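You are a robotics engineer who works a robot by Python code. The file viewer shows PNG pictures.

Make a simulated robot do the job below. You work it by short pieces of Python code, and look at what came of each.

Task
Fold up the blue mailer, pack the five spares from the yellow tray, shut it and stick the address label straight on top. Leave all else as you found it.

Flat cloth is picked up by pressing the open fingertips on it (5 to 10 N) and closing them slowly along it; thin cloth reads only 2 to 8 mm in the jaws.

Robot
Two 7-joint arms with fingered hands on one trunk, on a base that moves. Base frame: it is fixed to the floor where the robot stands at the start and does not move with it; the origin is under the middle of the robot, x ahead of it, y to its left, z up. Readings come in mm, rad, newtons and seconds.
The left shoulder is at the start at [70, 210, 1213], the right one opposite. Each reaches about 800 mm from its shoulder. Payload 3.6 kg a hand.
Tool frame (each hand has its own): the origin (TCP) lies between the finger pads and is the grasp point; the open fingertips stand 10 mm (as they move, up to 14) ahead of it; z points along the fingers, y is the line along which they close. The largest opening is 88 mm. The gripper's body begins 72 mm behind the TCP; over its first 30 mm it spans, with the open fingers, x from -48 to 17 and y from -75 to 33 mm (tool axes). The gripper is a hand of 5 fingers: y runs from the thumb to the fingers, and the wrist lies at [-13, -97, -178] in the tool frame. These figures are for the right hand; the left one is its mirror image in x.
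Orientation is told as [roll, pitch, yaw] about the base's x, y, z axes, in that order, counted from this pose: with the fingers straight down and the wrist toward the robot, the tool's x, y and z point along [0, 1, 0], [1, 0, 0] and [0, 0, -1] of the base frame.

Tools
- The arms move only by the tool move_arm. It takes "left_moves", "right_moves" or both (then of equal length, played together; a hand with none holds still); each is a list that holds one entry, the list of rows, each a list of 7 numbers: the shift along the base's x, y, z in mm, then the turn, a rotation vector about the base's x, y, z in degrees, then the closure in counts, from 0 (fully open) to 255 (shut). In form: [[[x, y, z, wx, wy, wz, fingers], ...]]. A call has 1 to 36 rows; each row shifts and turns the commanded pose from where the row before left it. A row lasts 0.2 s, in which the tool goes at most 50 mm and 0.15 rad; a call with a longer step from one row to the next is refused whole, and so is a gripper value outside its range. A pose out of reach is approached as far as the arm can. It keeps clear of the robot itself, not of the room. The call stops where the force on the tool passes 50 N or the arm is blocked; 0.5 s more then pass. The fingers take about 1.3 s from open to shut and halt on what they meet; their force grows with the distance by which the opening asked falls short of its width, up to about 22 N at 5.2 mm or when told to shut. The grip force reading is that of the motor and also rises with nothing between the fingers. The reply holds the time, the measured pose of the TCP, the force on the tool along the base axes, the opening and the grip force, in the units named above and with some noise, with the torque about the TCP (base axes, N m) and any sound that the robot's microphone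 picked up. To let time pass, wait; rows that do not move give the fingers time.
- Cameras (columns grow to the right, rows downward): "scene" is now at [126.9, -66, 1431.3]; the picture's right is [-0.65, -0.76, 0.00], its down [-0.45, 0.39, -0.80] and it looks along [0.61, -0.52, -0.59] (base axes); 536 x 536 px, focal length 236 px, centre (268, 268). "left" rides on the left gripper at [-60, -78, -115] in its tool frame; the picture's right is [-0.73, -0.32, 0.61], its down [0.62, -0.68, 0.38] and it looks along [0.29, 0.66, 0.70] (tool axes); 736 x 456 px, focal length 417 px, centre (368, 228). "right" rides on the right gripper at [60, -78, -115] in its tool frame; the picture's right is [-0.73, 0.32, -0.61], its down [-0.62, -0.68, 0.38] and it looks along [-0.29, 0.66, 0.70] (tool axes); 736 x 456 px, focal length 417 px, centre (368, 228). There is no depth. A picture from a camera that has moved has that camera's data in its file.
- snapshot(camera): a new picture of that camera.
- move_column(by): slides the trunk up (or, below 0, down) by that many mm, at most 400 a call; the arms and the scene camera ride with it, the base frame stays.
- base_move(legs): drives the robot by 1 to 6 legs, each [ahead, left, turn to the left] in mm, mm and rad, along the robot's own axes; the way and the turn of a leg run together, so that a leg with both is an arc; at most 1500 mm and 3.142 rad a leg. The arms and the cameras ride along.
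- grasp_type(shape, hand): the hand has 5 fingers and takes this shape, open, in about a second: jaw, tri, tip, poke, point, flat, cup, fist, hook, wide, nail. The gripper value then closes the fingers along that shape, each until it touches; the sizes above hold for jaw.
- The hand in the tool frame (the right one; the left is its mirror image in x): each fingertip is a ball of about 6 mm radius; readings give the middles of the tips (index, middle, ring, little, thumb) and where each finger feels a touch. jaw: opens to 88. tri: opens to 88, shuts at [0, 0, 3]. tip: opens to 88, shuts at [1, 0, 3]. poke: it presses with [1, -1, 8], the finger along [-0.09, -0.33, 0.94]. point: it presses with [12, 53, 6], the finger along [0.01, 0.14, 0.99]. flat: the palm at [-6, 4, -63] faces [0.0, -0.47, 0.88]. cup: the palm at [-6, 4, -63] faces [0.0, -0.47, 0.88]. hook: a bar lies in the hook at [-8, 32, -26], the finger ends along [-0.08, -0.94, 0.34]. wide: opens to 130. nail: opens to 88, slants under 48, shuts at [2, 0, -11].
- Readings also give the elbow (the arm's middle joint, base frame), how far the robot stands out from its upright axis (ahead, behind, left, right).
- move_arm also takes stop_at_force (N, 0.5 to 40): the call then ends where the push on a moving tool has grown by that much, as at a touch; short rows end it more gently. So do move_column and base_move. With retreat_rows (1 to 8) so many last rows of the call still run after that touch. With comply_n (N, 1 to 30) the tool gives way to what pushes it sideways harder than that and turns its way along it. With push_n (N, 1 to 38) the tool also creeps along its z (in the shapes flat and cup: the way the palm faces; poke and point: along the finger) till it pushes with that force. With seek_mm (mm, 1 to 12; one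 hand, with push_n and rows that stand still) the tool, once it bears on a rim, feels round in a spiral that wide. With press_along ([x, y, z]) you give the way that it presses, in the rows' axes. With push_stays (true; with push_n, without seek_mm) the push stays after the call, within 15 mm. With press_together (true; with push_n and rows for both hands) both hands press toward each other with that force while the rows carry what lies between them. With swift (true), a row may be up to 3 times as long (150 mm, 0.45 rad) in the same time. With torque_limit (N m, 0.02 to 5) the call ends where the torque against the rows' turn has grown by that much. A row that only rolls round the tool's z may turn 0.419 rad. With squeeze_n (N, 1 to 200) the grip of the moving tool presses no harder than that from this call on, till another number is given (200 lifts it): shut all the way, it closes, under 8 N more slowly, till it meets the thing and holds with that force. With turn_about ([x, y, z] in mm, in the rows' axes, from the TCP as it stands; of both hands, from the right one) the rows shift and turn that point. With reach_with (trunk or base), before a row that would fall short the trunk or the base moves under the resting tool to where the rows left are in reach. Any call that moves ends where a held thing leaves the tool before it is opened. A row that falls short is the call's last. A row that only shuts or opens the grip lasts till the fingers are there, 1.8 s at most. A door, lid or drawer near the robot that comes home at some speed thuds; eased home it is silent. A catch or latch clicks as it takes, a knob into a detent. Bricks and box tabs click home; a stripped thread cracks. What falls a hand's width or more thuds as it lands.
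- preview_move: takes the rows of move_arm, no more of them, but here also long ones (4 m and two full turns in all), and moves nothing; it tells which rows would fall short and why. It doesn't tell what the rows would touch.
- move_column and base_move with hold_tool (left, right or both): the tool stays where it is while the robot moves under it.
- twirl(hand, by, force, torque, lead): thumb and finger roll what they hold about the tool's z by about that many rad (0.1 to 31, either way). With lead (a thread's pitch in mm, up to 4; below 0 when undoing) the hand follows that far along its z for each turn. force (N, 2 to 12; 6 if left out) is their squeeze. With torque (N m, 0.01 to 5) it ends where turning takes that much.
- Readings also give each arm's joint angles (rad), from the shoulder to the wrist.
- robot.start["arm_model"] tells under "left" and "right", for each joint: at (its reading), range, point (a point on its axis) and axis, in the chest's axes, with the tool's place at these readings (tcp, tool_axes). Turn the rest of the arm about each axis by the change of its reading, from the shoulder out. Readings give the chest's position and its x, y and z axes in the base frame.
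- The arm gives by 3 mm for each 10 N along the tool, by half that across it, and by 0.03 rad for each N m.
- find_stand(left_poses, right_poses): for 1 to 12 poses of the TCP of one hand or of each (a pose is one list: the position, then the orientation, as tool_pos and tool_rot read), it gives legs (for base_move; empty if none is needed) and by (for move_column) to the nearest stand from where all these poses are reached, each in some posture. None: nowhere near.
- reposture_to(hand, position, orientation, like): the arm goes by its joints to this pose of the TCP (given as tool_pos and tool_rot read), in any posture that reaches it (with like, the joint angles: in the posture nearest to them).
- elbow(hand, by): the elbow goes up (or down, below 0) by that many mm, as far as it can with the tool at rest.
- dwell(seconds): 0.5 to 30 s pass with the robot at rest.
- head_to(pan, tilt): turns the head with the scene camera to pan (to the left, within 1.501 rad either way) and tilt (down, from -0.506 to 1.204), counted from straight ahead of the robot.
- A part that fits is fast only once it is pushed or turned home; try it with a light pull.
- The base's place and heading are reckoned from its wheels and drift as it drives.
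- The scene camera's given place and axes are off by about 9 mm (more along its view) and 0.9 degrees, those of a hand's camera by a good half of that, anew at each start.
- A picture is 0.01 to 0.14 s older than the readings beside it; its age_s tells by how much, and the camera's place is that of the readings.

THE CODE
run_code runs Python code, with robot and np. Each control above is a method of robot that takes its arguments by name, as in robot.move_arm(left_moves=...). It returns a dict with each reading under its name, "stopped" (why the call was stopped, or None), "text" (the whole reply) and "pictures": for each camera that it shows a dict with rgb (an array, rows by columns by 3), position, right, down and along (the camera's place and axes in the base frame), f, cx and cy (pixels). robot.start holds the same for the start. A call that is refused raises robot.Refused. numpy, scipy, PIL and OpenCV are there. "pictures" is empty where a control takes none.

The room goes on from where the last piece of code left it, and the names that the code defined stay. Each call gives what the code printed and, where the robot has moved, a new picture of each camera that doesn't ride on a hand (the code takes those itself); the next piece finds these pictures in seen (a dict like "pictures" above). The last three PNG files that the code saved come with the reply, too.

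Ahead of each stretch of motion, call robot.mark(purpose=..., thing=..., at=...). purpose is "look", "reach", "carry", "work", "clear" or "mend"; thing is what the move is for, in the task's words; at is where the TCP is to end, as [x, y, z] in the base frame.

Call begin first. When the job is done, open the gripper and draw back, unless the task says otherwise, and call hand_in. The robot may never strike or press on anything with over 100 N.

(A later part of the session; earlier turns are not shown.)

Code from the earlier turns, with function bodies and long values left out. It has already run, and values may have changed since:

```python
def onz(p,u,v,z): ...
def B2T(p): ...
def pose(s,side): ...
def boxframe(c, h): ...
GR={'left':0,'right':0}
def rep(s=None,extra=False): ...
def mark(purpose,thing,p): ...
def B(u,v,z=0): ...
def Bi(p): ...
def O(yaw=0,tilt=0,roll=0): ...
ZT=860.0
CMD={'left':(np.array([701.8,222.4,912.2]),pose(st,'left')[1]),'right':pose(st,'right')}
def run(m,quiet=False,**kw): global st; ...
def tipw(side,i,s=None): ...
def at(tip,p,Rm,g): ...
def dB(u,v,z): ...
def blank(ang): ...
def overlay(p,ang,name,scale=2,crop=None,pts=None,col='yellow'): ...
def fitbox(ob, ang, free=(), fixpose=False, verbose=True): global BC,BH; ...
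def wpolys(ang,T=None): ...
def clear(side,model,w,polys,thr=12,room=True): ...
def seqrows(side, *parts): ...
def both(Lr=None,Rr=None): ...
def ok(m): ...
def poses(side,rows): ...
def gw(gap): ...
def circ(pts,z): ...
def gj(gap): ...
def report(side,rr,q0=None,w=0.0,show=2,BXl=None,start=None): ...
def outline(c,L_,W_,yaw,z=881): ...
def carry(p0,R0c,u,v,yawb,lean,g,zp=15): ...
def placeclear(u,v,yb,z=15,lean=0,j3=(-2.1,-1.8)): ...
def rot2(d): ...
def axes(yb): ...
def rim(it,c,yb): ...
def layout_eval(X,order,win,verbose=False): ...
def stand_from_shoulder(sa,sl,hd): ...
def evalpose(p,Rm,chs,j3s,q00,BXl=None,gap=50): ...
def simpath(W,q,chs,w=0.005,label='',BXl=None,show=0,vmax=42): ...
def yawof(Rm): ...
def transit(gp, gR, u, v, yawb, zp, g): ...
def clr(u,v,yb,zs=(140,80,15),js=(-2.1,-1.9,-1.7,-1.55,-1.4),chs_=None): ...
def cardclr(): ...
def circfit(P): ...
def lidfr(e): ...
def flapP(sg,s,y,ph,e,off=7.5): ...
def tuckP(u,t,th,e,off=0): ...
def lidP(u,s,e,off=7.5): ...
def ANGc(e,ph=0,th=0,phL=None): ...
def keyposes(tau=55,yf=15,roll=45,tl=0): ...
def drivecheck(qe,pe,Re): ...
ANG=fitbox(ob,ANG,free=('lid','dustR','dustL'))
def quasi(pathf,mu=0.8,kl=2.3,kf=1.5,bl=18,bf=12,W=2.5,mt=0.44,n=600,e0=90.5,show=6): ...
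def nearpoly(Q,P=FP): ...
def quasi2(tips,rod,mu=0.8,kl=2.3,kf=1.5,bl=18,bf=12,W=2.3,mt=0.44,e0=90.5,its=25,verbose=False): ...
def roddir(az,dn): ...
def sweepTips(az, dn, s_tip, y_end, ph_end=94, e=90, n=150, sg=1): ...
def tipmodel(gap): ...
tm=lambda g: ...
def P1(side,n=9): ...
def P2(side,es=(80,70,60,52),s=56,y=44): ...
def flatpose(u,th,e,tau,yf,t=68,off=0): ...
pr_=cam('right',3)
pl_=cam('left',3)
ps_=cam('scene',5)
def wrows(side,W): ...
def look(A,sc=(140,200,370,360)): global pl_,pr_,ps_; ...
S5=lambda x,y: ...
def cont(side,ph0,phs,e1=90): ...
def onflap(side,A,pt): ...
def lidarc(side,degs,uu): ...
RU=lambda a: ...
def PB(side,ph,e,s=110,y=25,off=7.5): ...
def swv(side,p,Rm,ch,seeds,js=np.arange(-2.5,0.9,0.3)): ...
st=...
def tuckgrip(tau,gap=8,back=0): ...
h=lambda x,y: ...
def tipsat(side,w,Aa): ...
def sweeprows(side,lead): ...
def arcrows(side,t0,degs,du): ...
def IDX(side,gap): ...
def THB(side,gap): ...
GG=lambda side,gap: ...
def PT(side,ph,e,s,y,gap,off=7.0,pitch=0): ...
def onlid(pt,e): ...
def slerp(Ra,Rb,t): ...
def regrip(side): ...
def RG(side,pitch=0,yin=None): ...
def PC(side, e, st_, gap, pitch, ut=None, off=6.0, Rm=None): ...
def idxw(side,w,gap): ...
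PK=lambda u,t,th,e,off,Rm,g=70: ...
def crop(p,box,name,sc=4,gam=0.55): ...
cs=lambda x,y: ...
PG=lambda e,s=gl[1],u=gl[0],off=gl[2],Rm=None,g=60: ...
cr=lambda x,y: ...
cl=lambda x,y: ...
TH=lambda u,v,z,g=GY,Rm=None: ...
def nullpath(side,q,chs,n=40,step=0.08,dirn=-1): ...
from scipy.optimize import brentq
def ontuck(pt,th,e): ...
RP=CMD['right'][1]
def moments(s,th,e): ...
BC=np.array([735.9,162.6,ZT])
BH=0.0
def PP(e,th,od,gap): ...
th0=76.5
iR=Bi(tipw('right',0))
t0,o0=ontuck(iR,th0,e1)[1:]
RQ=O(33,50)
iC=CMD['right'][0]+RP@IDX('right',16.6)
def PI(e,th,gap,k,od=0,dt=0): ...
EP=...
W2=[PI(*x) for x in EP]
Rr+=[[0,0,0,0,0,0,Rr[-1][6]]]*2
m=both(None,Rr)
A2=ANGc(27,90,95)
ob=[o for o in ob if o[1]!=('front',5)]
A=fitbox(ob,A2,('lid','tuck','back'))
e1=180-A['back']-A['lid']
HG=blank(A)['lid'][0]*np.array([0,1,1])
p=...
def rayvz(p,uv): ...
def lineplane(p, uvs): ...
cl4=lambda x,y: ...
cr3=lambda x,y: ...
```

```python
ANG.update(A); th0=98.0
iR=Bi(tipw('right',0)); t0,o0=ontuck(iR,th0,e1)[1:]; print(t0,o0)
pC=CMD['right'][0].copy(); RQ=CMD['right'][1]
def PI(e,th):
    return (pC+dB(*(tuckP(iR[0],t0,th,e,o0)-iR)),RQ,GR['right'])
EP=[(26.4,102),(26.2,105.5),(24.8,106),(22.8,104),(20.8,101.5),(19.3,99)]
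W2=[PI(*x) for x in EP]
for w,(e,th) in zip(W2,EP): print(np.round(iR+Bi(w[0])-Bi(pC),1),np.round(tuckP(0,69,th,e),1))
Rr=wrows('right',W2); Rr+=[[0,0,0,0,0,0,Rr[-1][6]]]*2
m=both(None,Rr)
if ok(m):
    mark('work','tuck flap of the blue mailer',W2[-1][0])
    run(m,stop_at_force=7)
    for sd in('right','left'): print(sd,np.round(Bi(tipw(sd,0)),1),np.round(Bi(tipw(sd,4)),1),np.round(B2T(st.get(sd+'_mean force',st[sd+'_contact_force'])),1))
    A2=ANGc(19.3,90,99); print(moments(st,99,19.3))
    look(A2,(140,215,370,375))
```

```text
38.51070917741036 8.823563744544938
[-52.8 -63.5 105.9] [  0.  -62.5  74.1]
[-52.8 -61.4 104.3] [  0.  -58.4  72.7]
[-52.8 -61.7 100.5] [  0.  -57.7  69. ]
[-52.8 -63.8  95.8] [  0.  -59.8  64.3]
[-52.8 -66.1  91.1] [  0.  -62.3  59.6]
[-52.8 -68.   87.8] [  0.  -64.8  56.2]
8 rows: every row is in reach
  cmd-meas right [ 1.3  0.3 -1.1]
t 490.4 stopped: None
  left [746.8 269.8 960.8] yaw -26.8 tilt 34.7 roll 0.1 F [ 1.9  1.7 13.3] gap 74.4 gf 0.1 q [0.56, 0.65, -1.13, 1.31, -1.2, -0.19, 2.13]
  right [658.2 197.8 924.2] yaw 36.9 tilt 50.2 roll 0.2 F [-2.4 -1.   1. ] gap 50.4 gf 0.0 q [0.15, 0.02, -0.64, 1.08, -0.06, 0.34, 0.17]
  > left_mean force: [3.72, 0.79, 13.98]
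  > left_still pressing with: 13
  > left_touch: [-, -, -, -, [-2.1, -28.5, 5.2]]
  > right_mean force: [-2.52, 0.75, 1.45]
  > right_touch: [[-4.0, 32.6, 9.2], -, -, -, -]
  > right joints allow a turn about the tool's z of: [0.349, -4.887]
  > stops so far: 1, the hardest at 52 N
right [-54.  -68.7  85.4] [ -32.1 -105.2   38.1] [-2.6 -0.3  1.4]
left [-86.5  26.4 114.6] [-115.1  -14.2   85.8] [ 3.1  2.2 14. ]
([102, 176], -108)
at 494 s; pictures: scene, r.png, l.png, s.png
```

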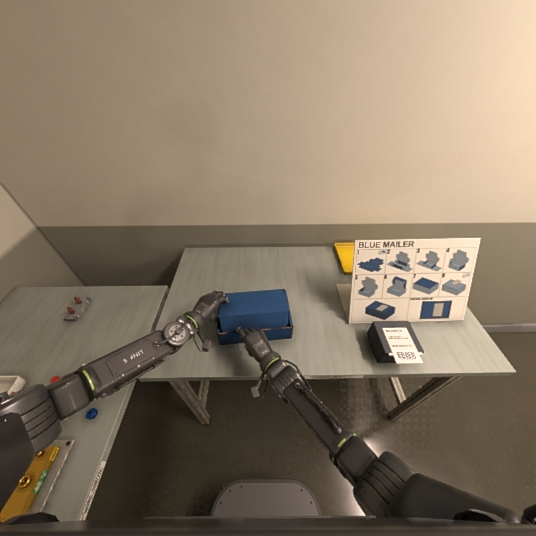

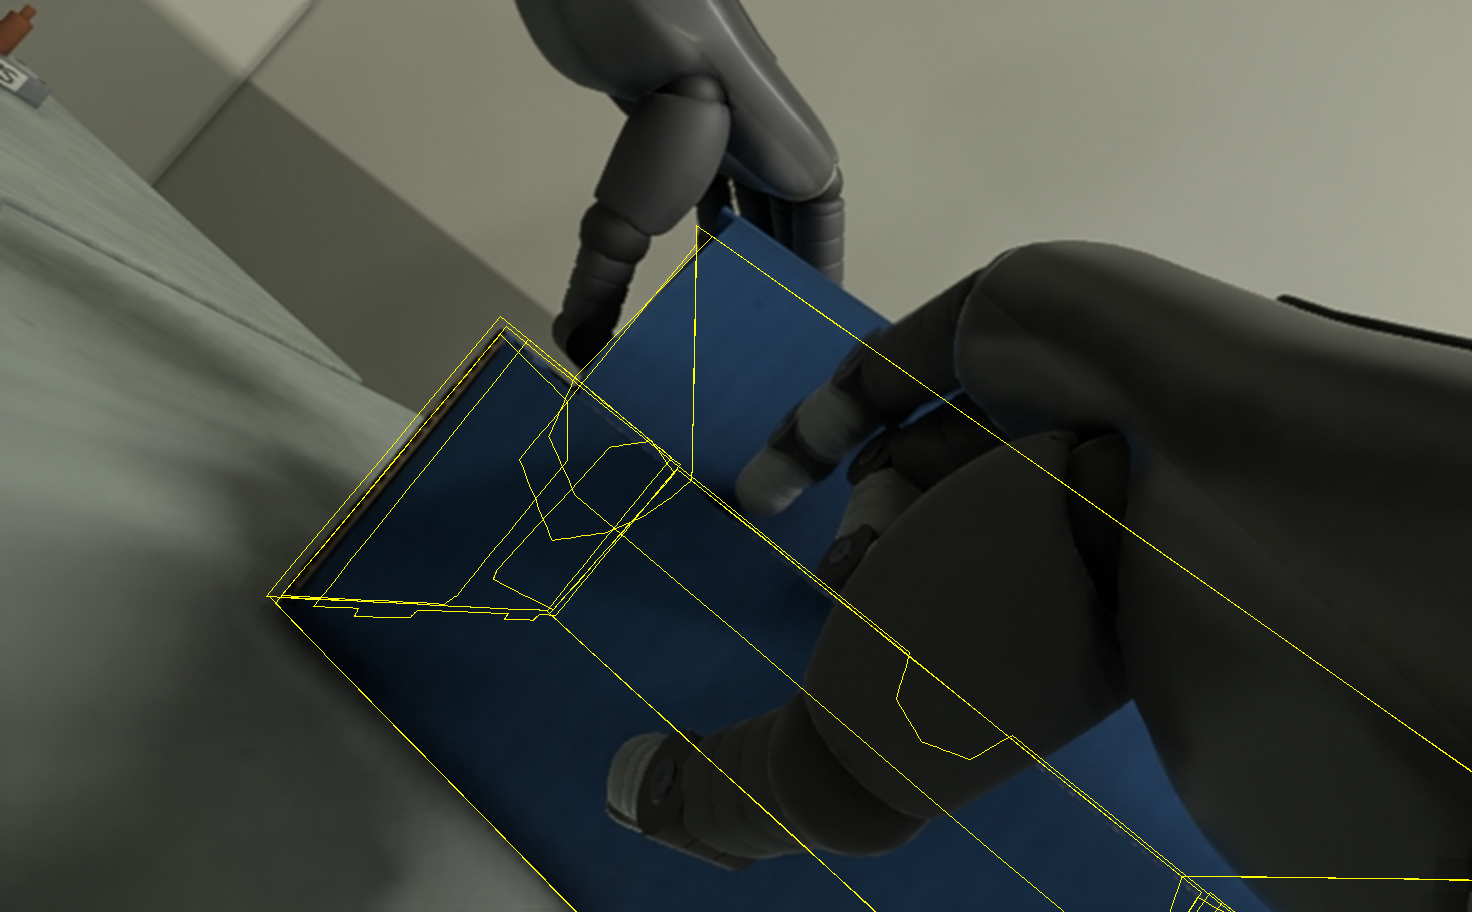

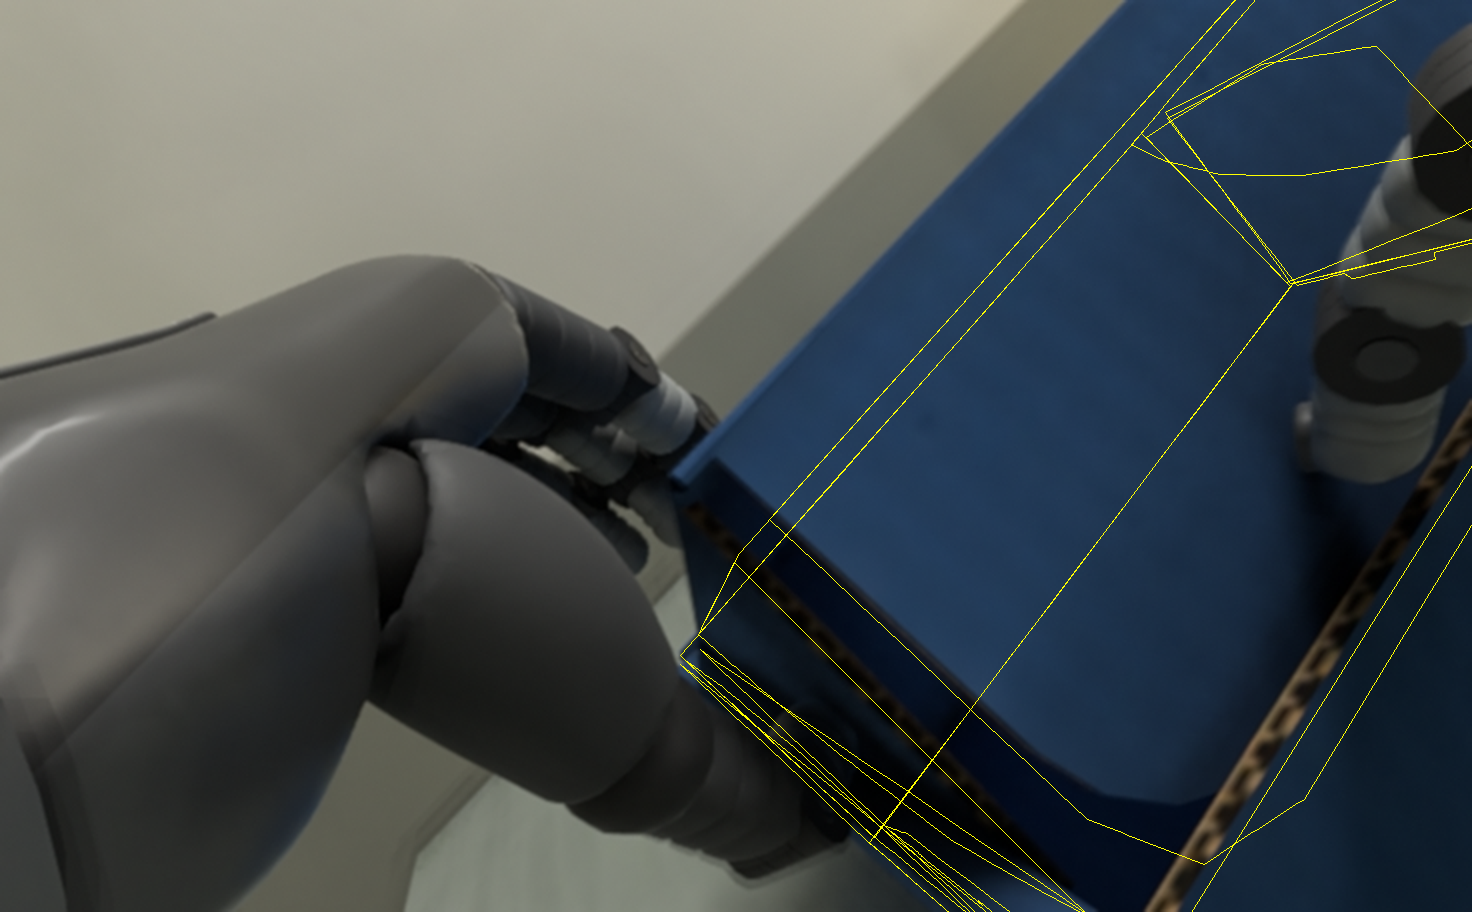

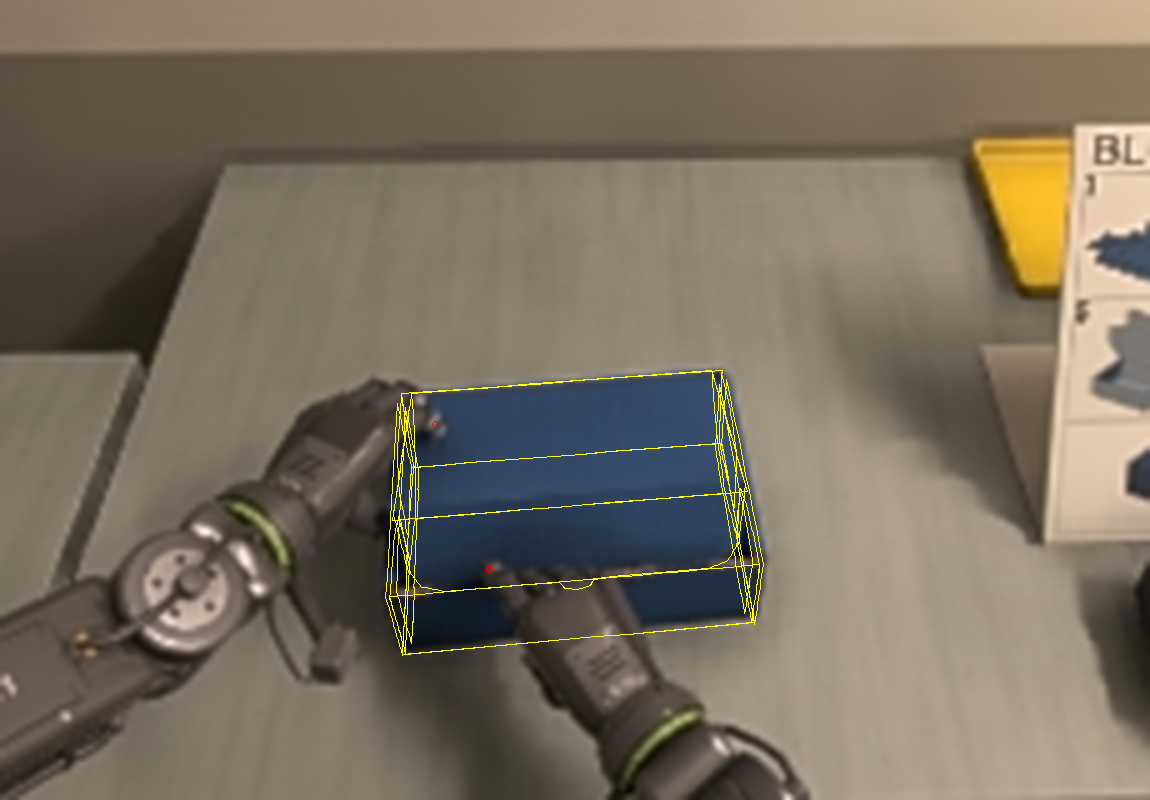

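```python
BC=B(0,4,0); A=dict(A); A['back']=84.5; A['lid']=180-84.5-23.3; A['tuck']=101; ANG.update(A); HG=blank(A)['lid'][0]*np.array([0,1,1]); print(HG)
pL,RL=pose(st,'left'); CMD['left']=(pL,CMD['left'][1]); RL=CMD['left'][1]
GS=[45,39,33,27,21,16,13]
WL=[(pL-RL[:,1]*(49-g)/2*0.8,RL,gw(g)) for g in GS]
for w,g in zip(WL,GS):
    ii=Bi(idxw('left',w,g)); ee=brentq(lambda e:onlid(ii,e)[2]-8,-20,60); print(g,np.round(ii,1),'e %.1f s %.0f'%(ee,onlid(ii,ee)[1]),np.round(Bi(w[0]+w[1]@THB('left',g)),1))
Lr=wrows('left',WL)
CMD['right']=(pose(st,'right')[0],CMD['right'][1]); Rc=CMD['right'][1]; iR=Bi(tipw('right',0)); print(iR)
RS=O(30,36)
PR=lambda u,v,z,Rm=RS,g=54: at(IDX('right',g),B(u,v,z),Rm,gj(g))
Rr=seqrows('right',2,([PR(iR[0]+3,iR[1]-14,iR[2]+9,Rc,52),PR(-25,-88,122,slerp(Rc,RS,0.55)),PR(0,-58,128),PR(5,-50,120)],dict(vmax=20)))
m=both(Lr,Rr); ok(m); print(len(Lr),len(Rr))
es=[23.3,23.3,22,19,16,14,12]+[11]*10
for i,w in enumerate(poses('right',Rr)):
    e=es[max(0,i-1)]; print(i,e,np.round(Bi(idxw('right',w,54))),clear('right',tm(w[2]),w,wpolys(ANGc(e,90,e+78)),9)[:5])
w=PR(5,-52,83.5); print(clear('right',tm(w[2]),w,wpolys(ANGc(0,90,86)),12)); report('right',Rr,show=4)
```

```text
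[-0.  83.2 75.7]
45 [-88.1  20.1 114.1] e 25.1 s 73 [-117.8  -18.1   81. ]
39 [-90.5  16.4 111. ] e 21.8 s 75 [-117.5  -17.7   81.3]
33 [-92.8  12.6 107.9] e 18.6 s 77 [-117.2  -17.3   81.7]
27 [-95.2   8.9 104.8] e 15.7 s 79 [-117.   -16.9   82. ]
21 [-97.5   5.1 101.7] e 12.9 s 82 [-116.7  -16.4   82.4]
16 [-99.4   2.   99.1] e 10.7 s 84 [-116.5  -16.1   82.7]
13 [-100.6    0.1   97.6] e 9.4 s 86 [-116.4  -15.9   82.8]
[-54.  -72.7  85.4]
8 rows: every row is in reach
7 8
0 23.3 [-53. -73.  87.] [(5, 'tip1', 'front'), (5, 'tip1', 'tuck')]
1 23.3 [-53. -73.  87.] [(5, 'tip1', 'front'), (5, 'tip1', 'tuck')]
2 23.3 [-52. -85.  93.] []
3 22 [-42. -87. 108.] []
4 19 [-26. -88. 122.] []
5 16 [-11. -76. 127.] []
6 14 [  1. -56. 127.] []
7 12 [  5. -50. 120.] []
[(3, 'tip1', 'lid'), (8, 'c2b', 'front'), (10, 'tip1', 'tuck'), (12, 'c2b', 'lid'), (12, 'c2b', 'tuck')]
3 [644. 184. 947.] [ 0.1  0.1 -0.7  1.3 -0.1  0.1  0.2] e0 m0.51 elb [ 267. -100. 1094.] card 317(12) lid-arm 113 hand 17(6) wall 503
7 [682. 140. 963.] [ 0.2  0.3 -0.7  1.5  0.1 -0.2  0.3] e0 m0.67 elb [ 310. -146. 1111.] card 277(12) lid-arm 91 hand -3(4) wall 461
min card, box-arm, box-hand, wall [278.  92.  -5. 461.]
at 496 s; pictures: scene
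```

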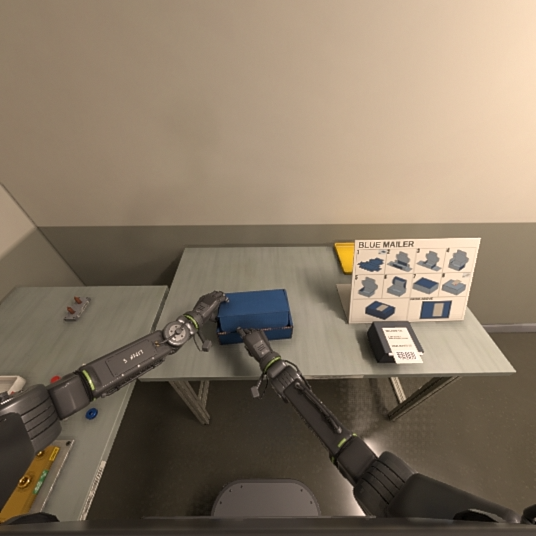

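```python
Rr=seqrows('right',3,([PR(iR[0]+3,iR[1]-14,iR[2]+9,Rc,52),PR(-28,-88,124,slerp(Rc,RS,0.55)),PR(0,-66,132)],dict(vmax=20)))
m=both(Lr,Rr)
if ok(m):
    mark('work','lid of the blue mailer',poses('right',Rr)[-1][0])
    run(m)
    for sd in('right','left'): print(sd,np.round(Bi(tipw(sd,0)),1),np.round(Bi(tipw(sd,4)),1),np.round(B2T(st.get(sd+'_mean force',st[sd+'_contact_force'])),1))
    A2=ANGc(10,90,90)
    look(A2,(140,215,370,375))
```

```text
8 rows: every row is in reach
  cmd-meas left [1.4 2.4 1.8]
  cmd-meas right [-0.8  1.6  0.1]
t 500.8 stopped: None
  left [734.9 272.7 950.7] yaw -26.6 tilt 35.2 roll 0.1 F [ 2.7 -1.5 13.7] gap 34.8 gf 5.1 q [0.49, 0.64, -1.06, 1.33, -1.34, -0.18, 2.21]
  right [666.7 141.5 975.4] yaw 35.2 tilt 35.8 roll -0.0 F [-0.2  0.9 -0.5] gap 55.1 gf 0.0 q [0.17, 0.27, -0.72, 1.56, 0.06, -0.25, 0.27]
  > left_touch: [[-6.3, 25.4, 6.1], [6.2, 25.6, 10.0], -, -, [-2.5, -15.2, 3.4]]
  > left joints allow a turn about the tool's z of: [0.0, -2.269]
  > right joints allow a turn about the tool's z of: [0.349, -5.236]
  > stops so far: 1, the hardest at 52 N
right [  0.7 -63.5 131.8] [  27.9 -110.7   95. ] [-0.2  0.9 -0.5]
left [-91.5   8.8 103.9] [-114.1  -18.2   83.6] [ 2.7 -1.5 13.7]
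at 501 s; pictures: scene, r.png, l.png, s.png
```

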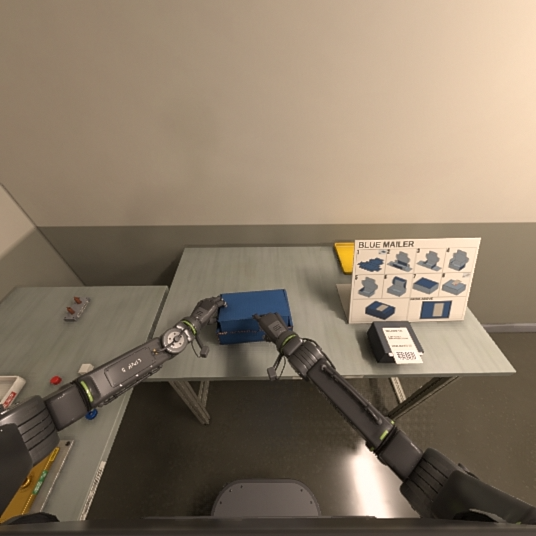

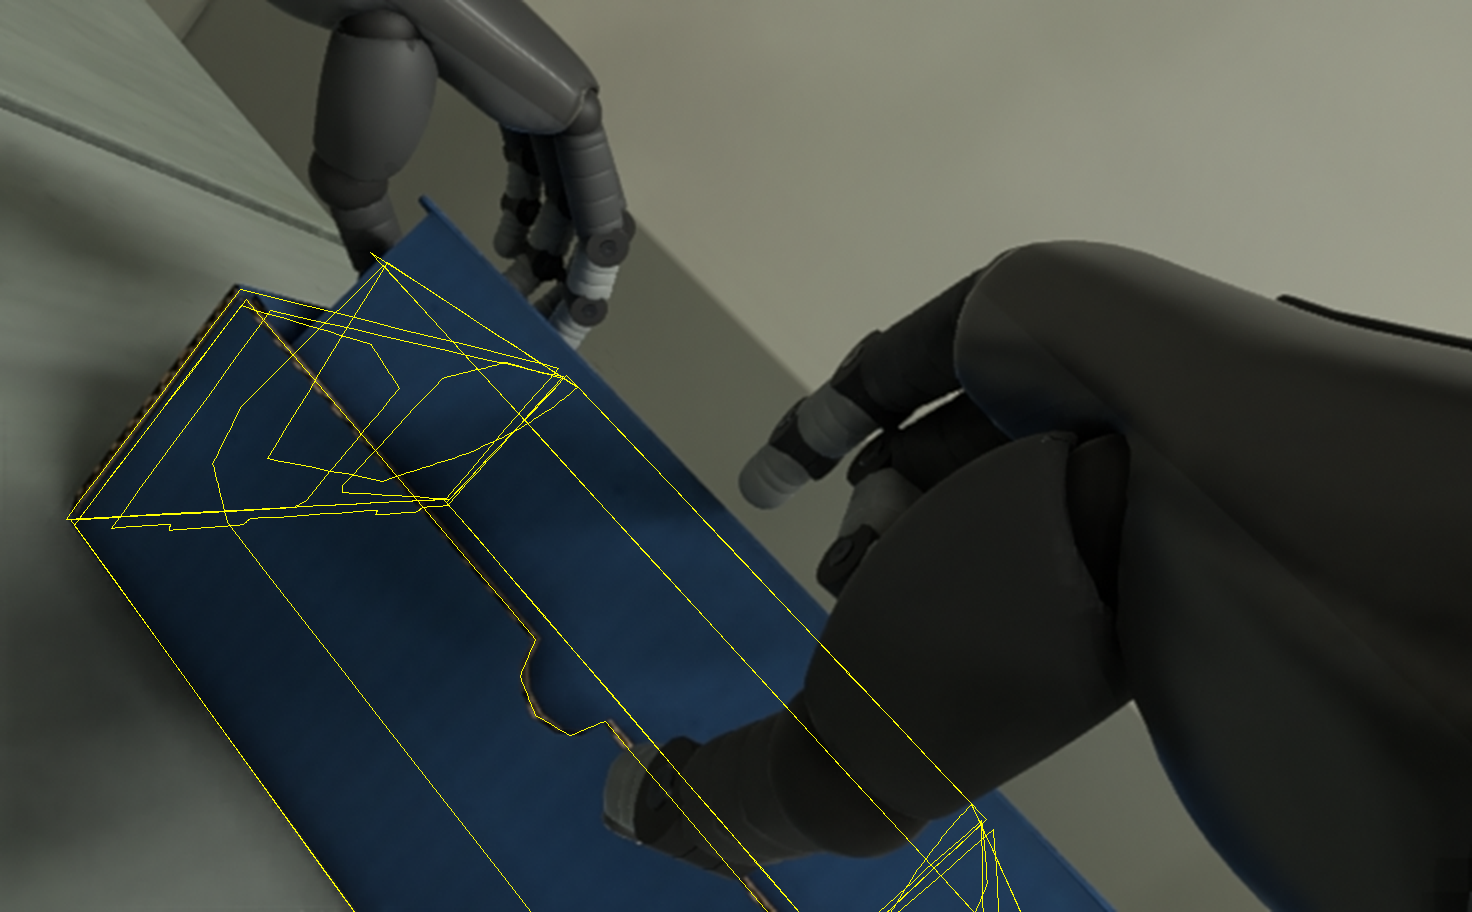

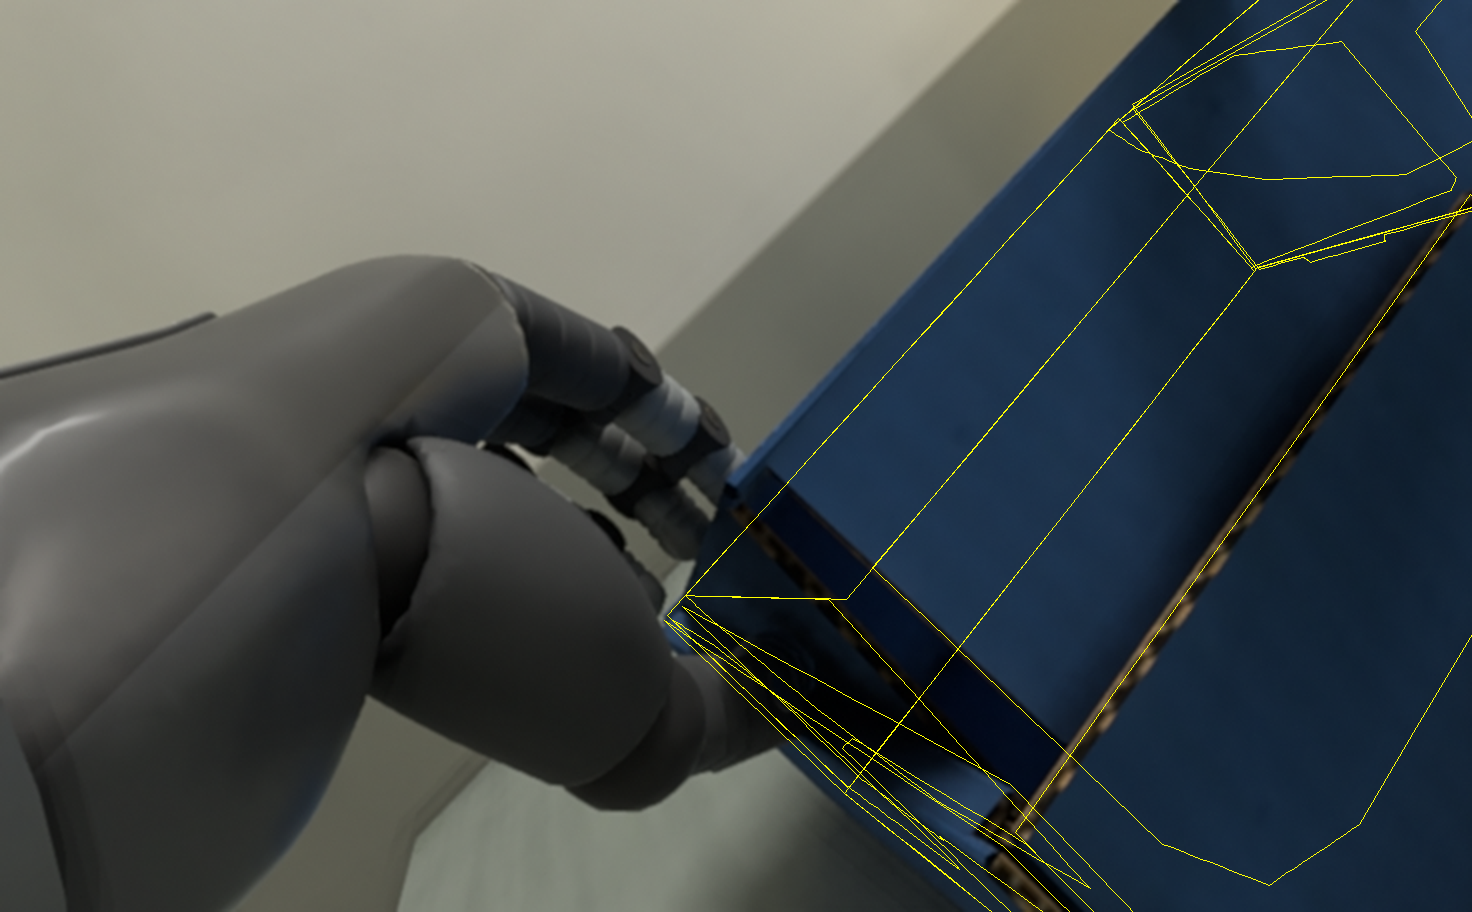

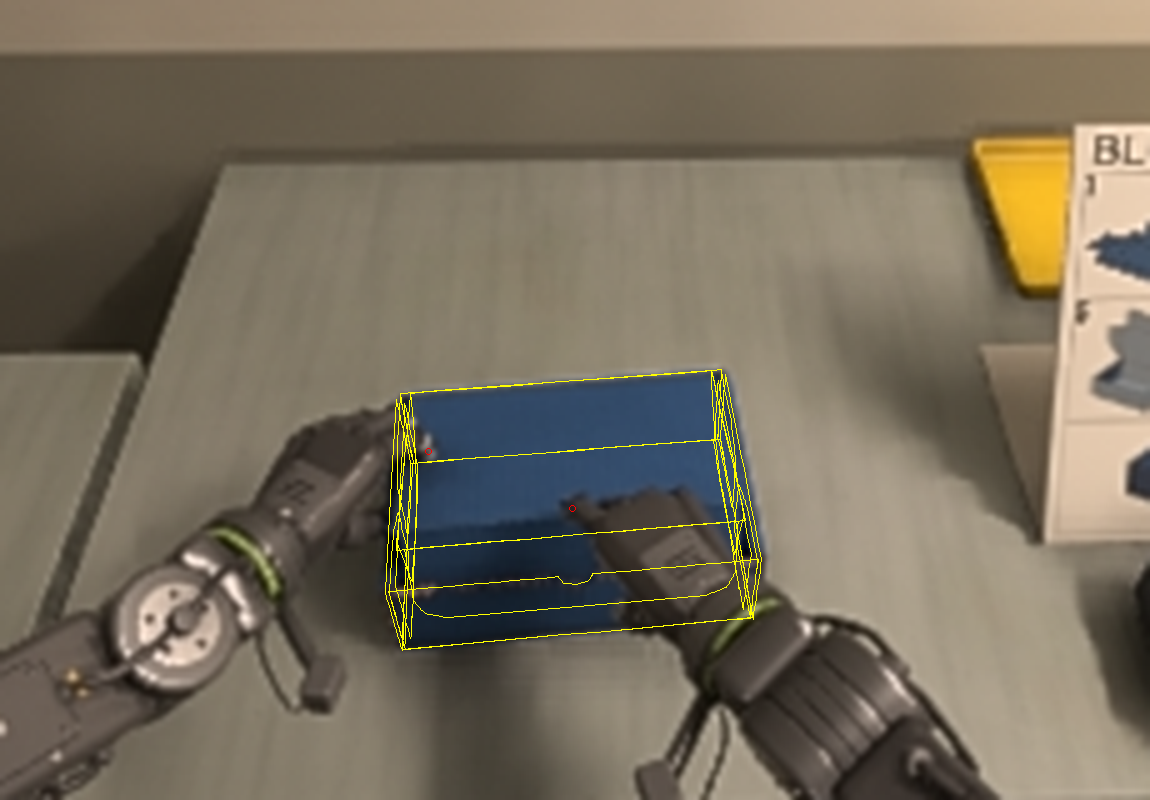

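```python
A2=ANGc(17,90,90)
ob=[(pr_,('front',8),h(242,291)),(pr_,('front',0),h(72,517)),(pr_,('lid',3),h(425,202)),(pr_,('front',5),h(538,714)),(pr_,('front',6),h(524,676)),(pr_,('front',7),h(538,637)),(pr_,('front',3),h(610,720)),
    (pl_,('lid',3),h(731,497)),(pl_,('tuck',0),h(774,471)),(pl_,('front',8),h(1012,845)),(pl_,('front',7),h(1465,196)),
    (ps_,('back',2),S5(728,373)),(ps_,('front',0),S5(399,649))]
A=fitbox(ob,A2,('lid','back','front')); e1=180-A['back']-A['lid']; HG=blank(A)['lid'][0]*np.array([0,1,1]); print(e1,HG,tuckP(0,0,0,e1))
overlay(pr_,A,'r.png',2); overlay(pl_,A,'l.png',2); crop(ps_,(190,275,320,375),'s.png',10,0.7)
```

```text
BC [754.5 165.4 860. ] BH 5.6 {'front': 90.2, 'back': 84.3, 'earBR': 90, 'earFR': 90, 'outR': 90, 'inR': 180, 'lid': 78.9, 'earBL': 90, 'earFL': 90, 'outL': 90, 'inL': 180, 'dustR': 90, 'dustL': 90, 'tuck': 90} res [ 1.7  3.8  0.2  3.7 -0.6 -0.1 -0.9 -0.3 -1.6 -0.7 -1.   0.4 -2.2 -0.5  1.   1.2 -6.4 -1.   1.  -5.  -0.1  0.7 -3.4 -1.8  2.3  0.3]
16.799999999999997 [-0.  83.4 75.6] [  0.  -58.2 118.4]
at 501 s; pictures: r.png, l.png, s.png
```

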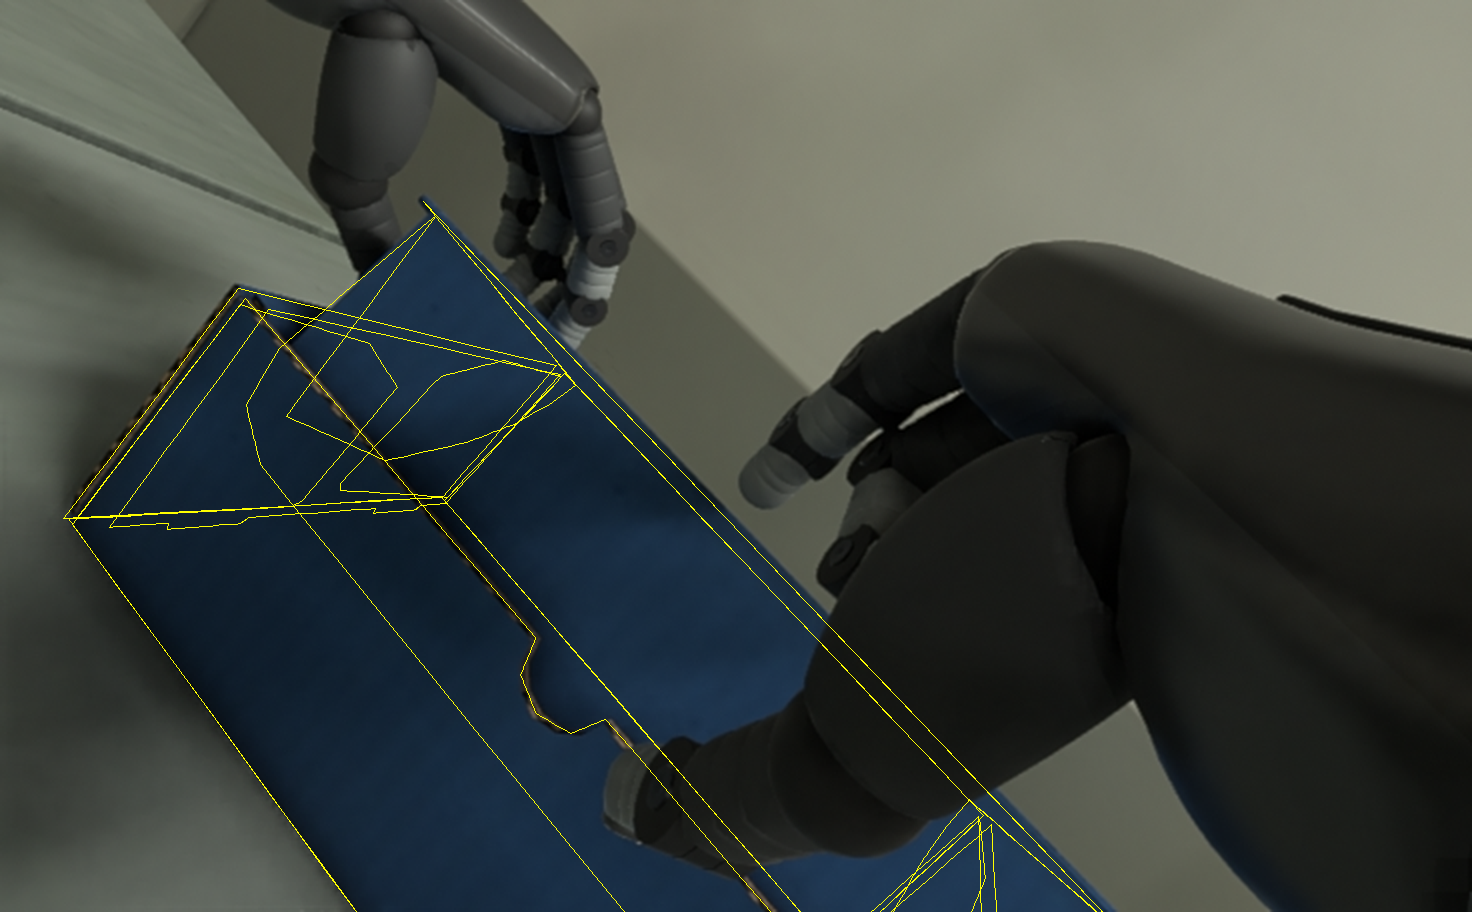

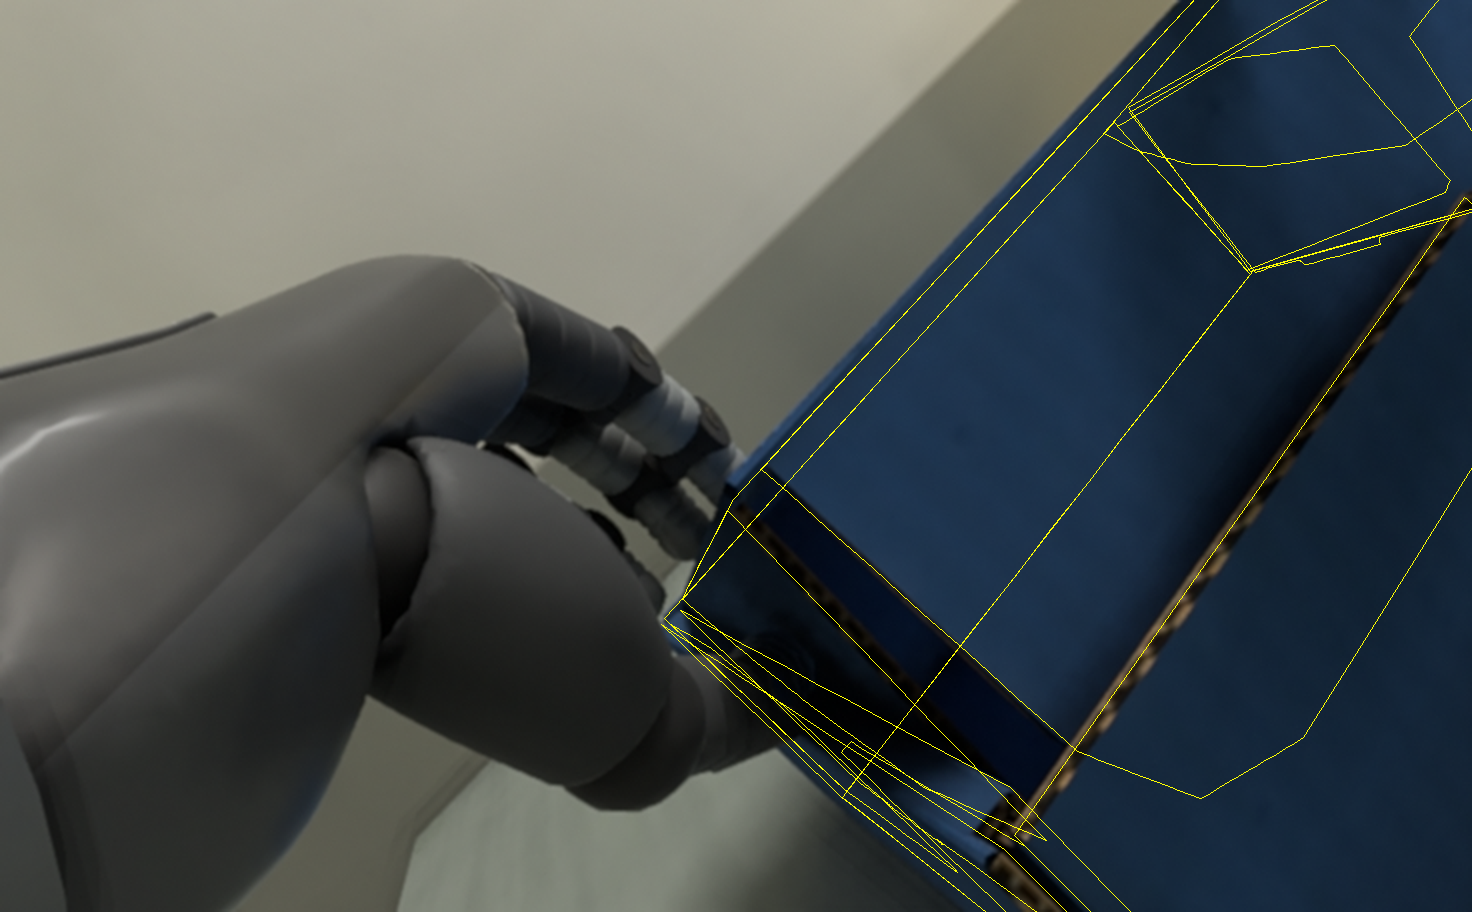

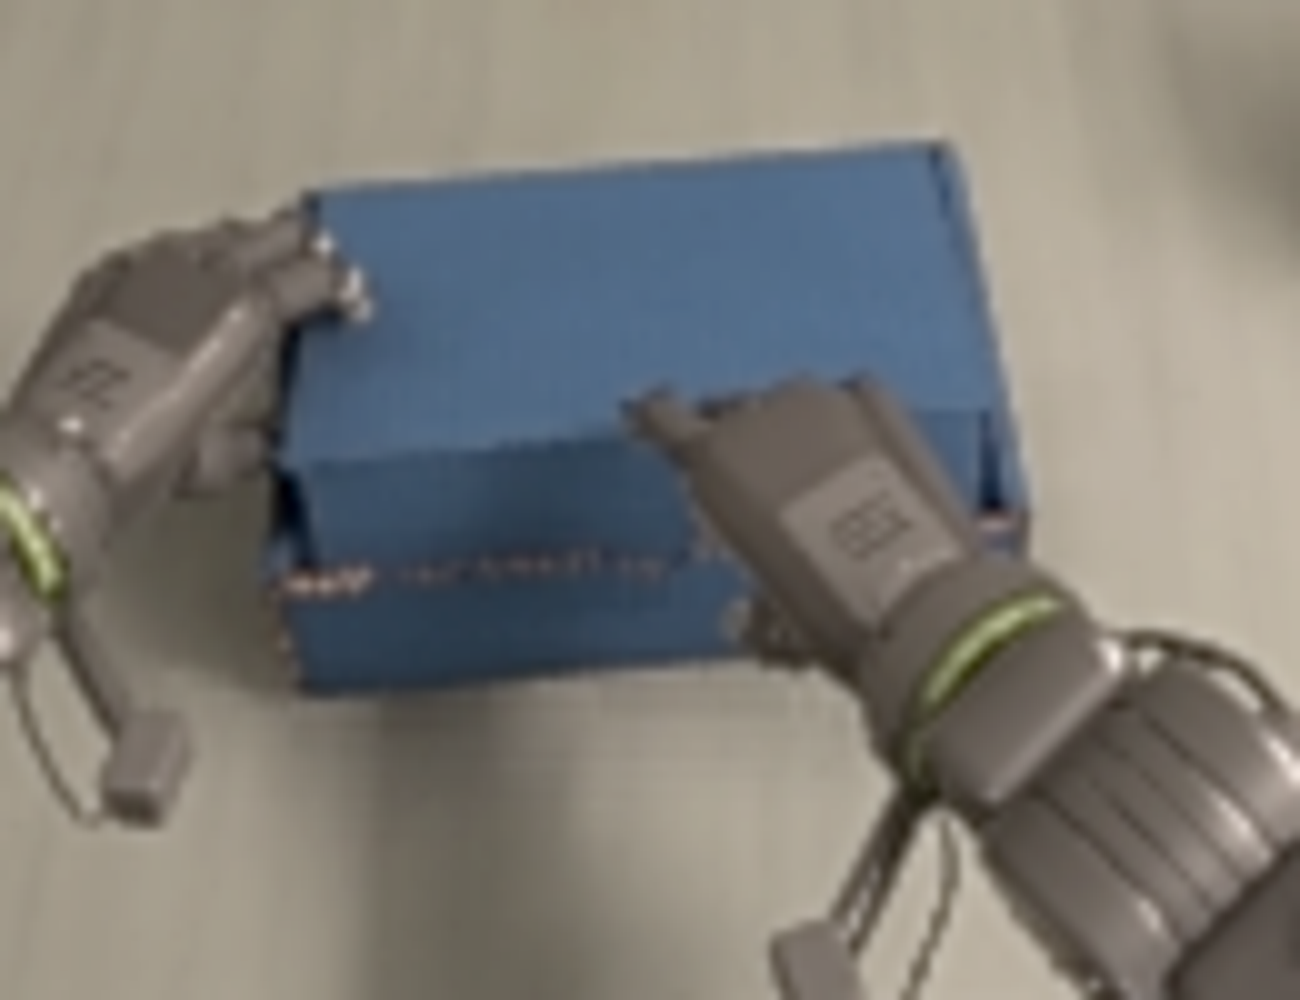

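```python
import inspect
print(A)
look(A)
rep()
```

```text
{'front': 90.2, 'back': 84.3, 'earBR': 90, 'earFR': 90, 'outR': 90, 'inR': 180, 'lid': 78.9, 'earBL': 90, 'earFL': 90, 'outL': 90, 'inL': 180, 'dustR': 90, 'dustL': 90, 'tuck': 90}
t 500.8 stopped: None
  left [734.9 272.7 950.7] yaw -26.6 tilt 35.2 roll 0.1 F [ 2.7 -1.5 13.7] gap 34.8 gf 5.1 q [0.49, 0.64, -1.06, 1.33, -1.34, -0.18, 2.21]
  right [666.7 141.5 975.4] yaw 35.2 tilt 35.8 roll -0.0 F [-0.2  0.9 -0.5] gap 55.1 gf 0.0 q [0.17, 0.27, -0.72, 1.56, 0.06, -0.25, 0.27]
  > left_touch: [[-6.3, 25.4, 6.1], [6.2, 25.6, 10.0], -, -, [-2.5, -15.2, 3.4]]
  > left joints allow a turn about the tool's z of: [0.0, -2.269]
  > right joints allow a turn about the tool's z of: [0.349, -5.236]
  > stops so far: 1, the hardest at 52 N
at 501 s; pictures: r.png, l.png, s.png
```

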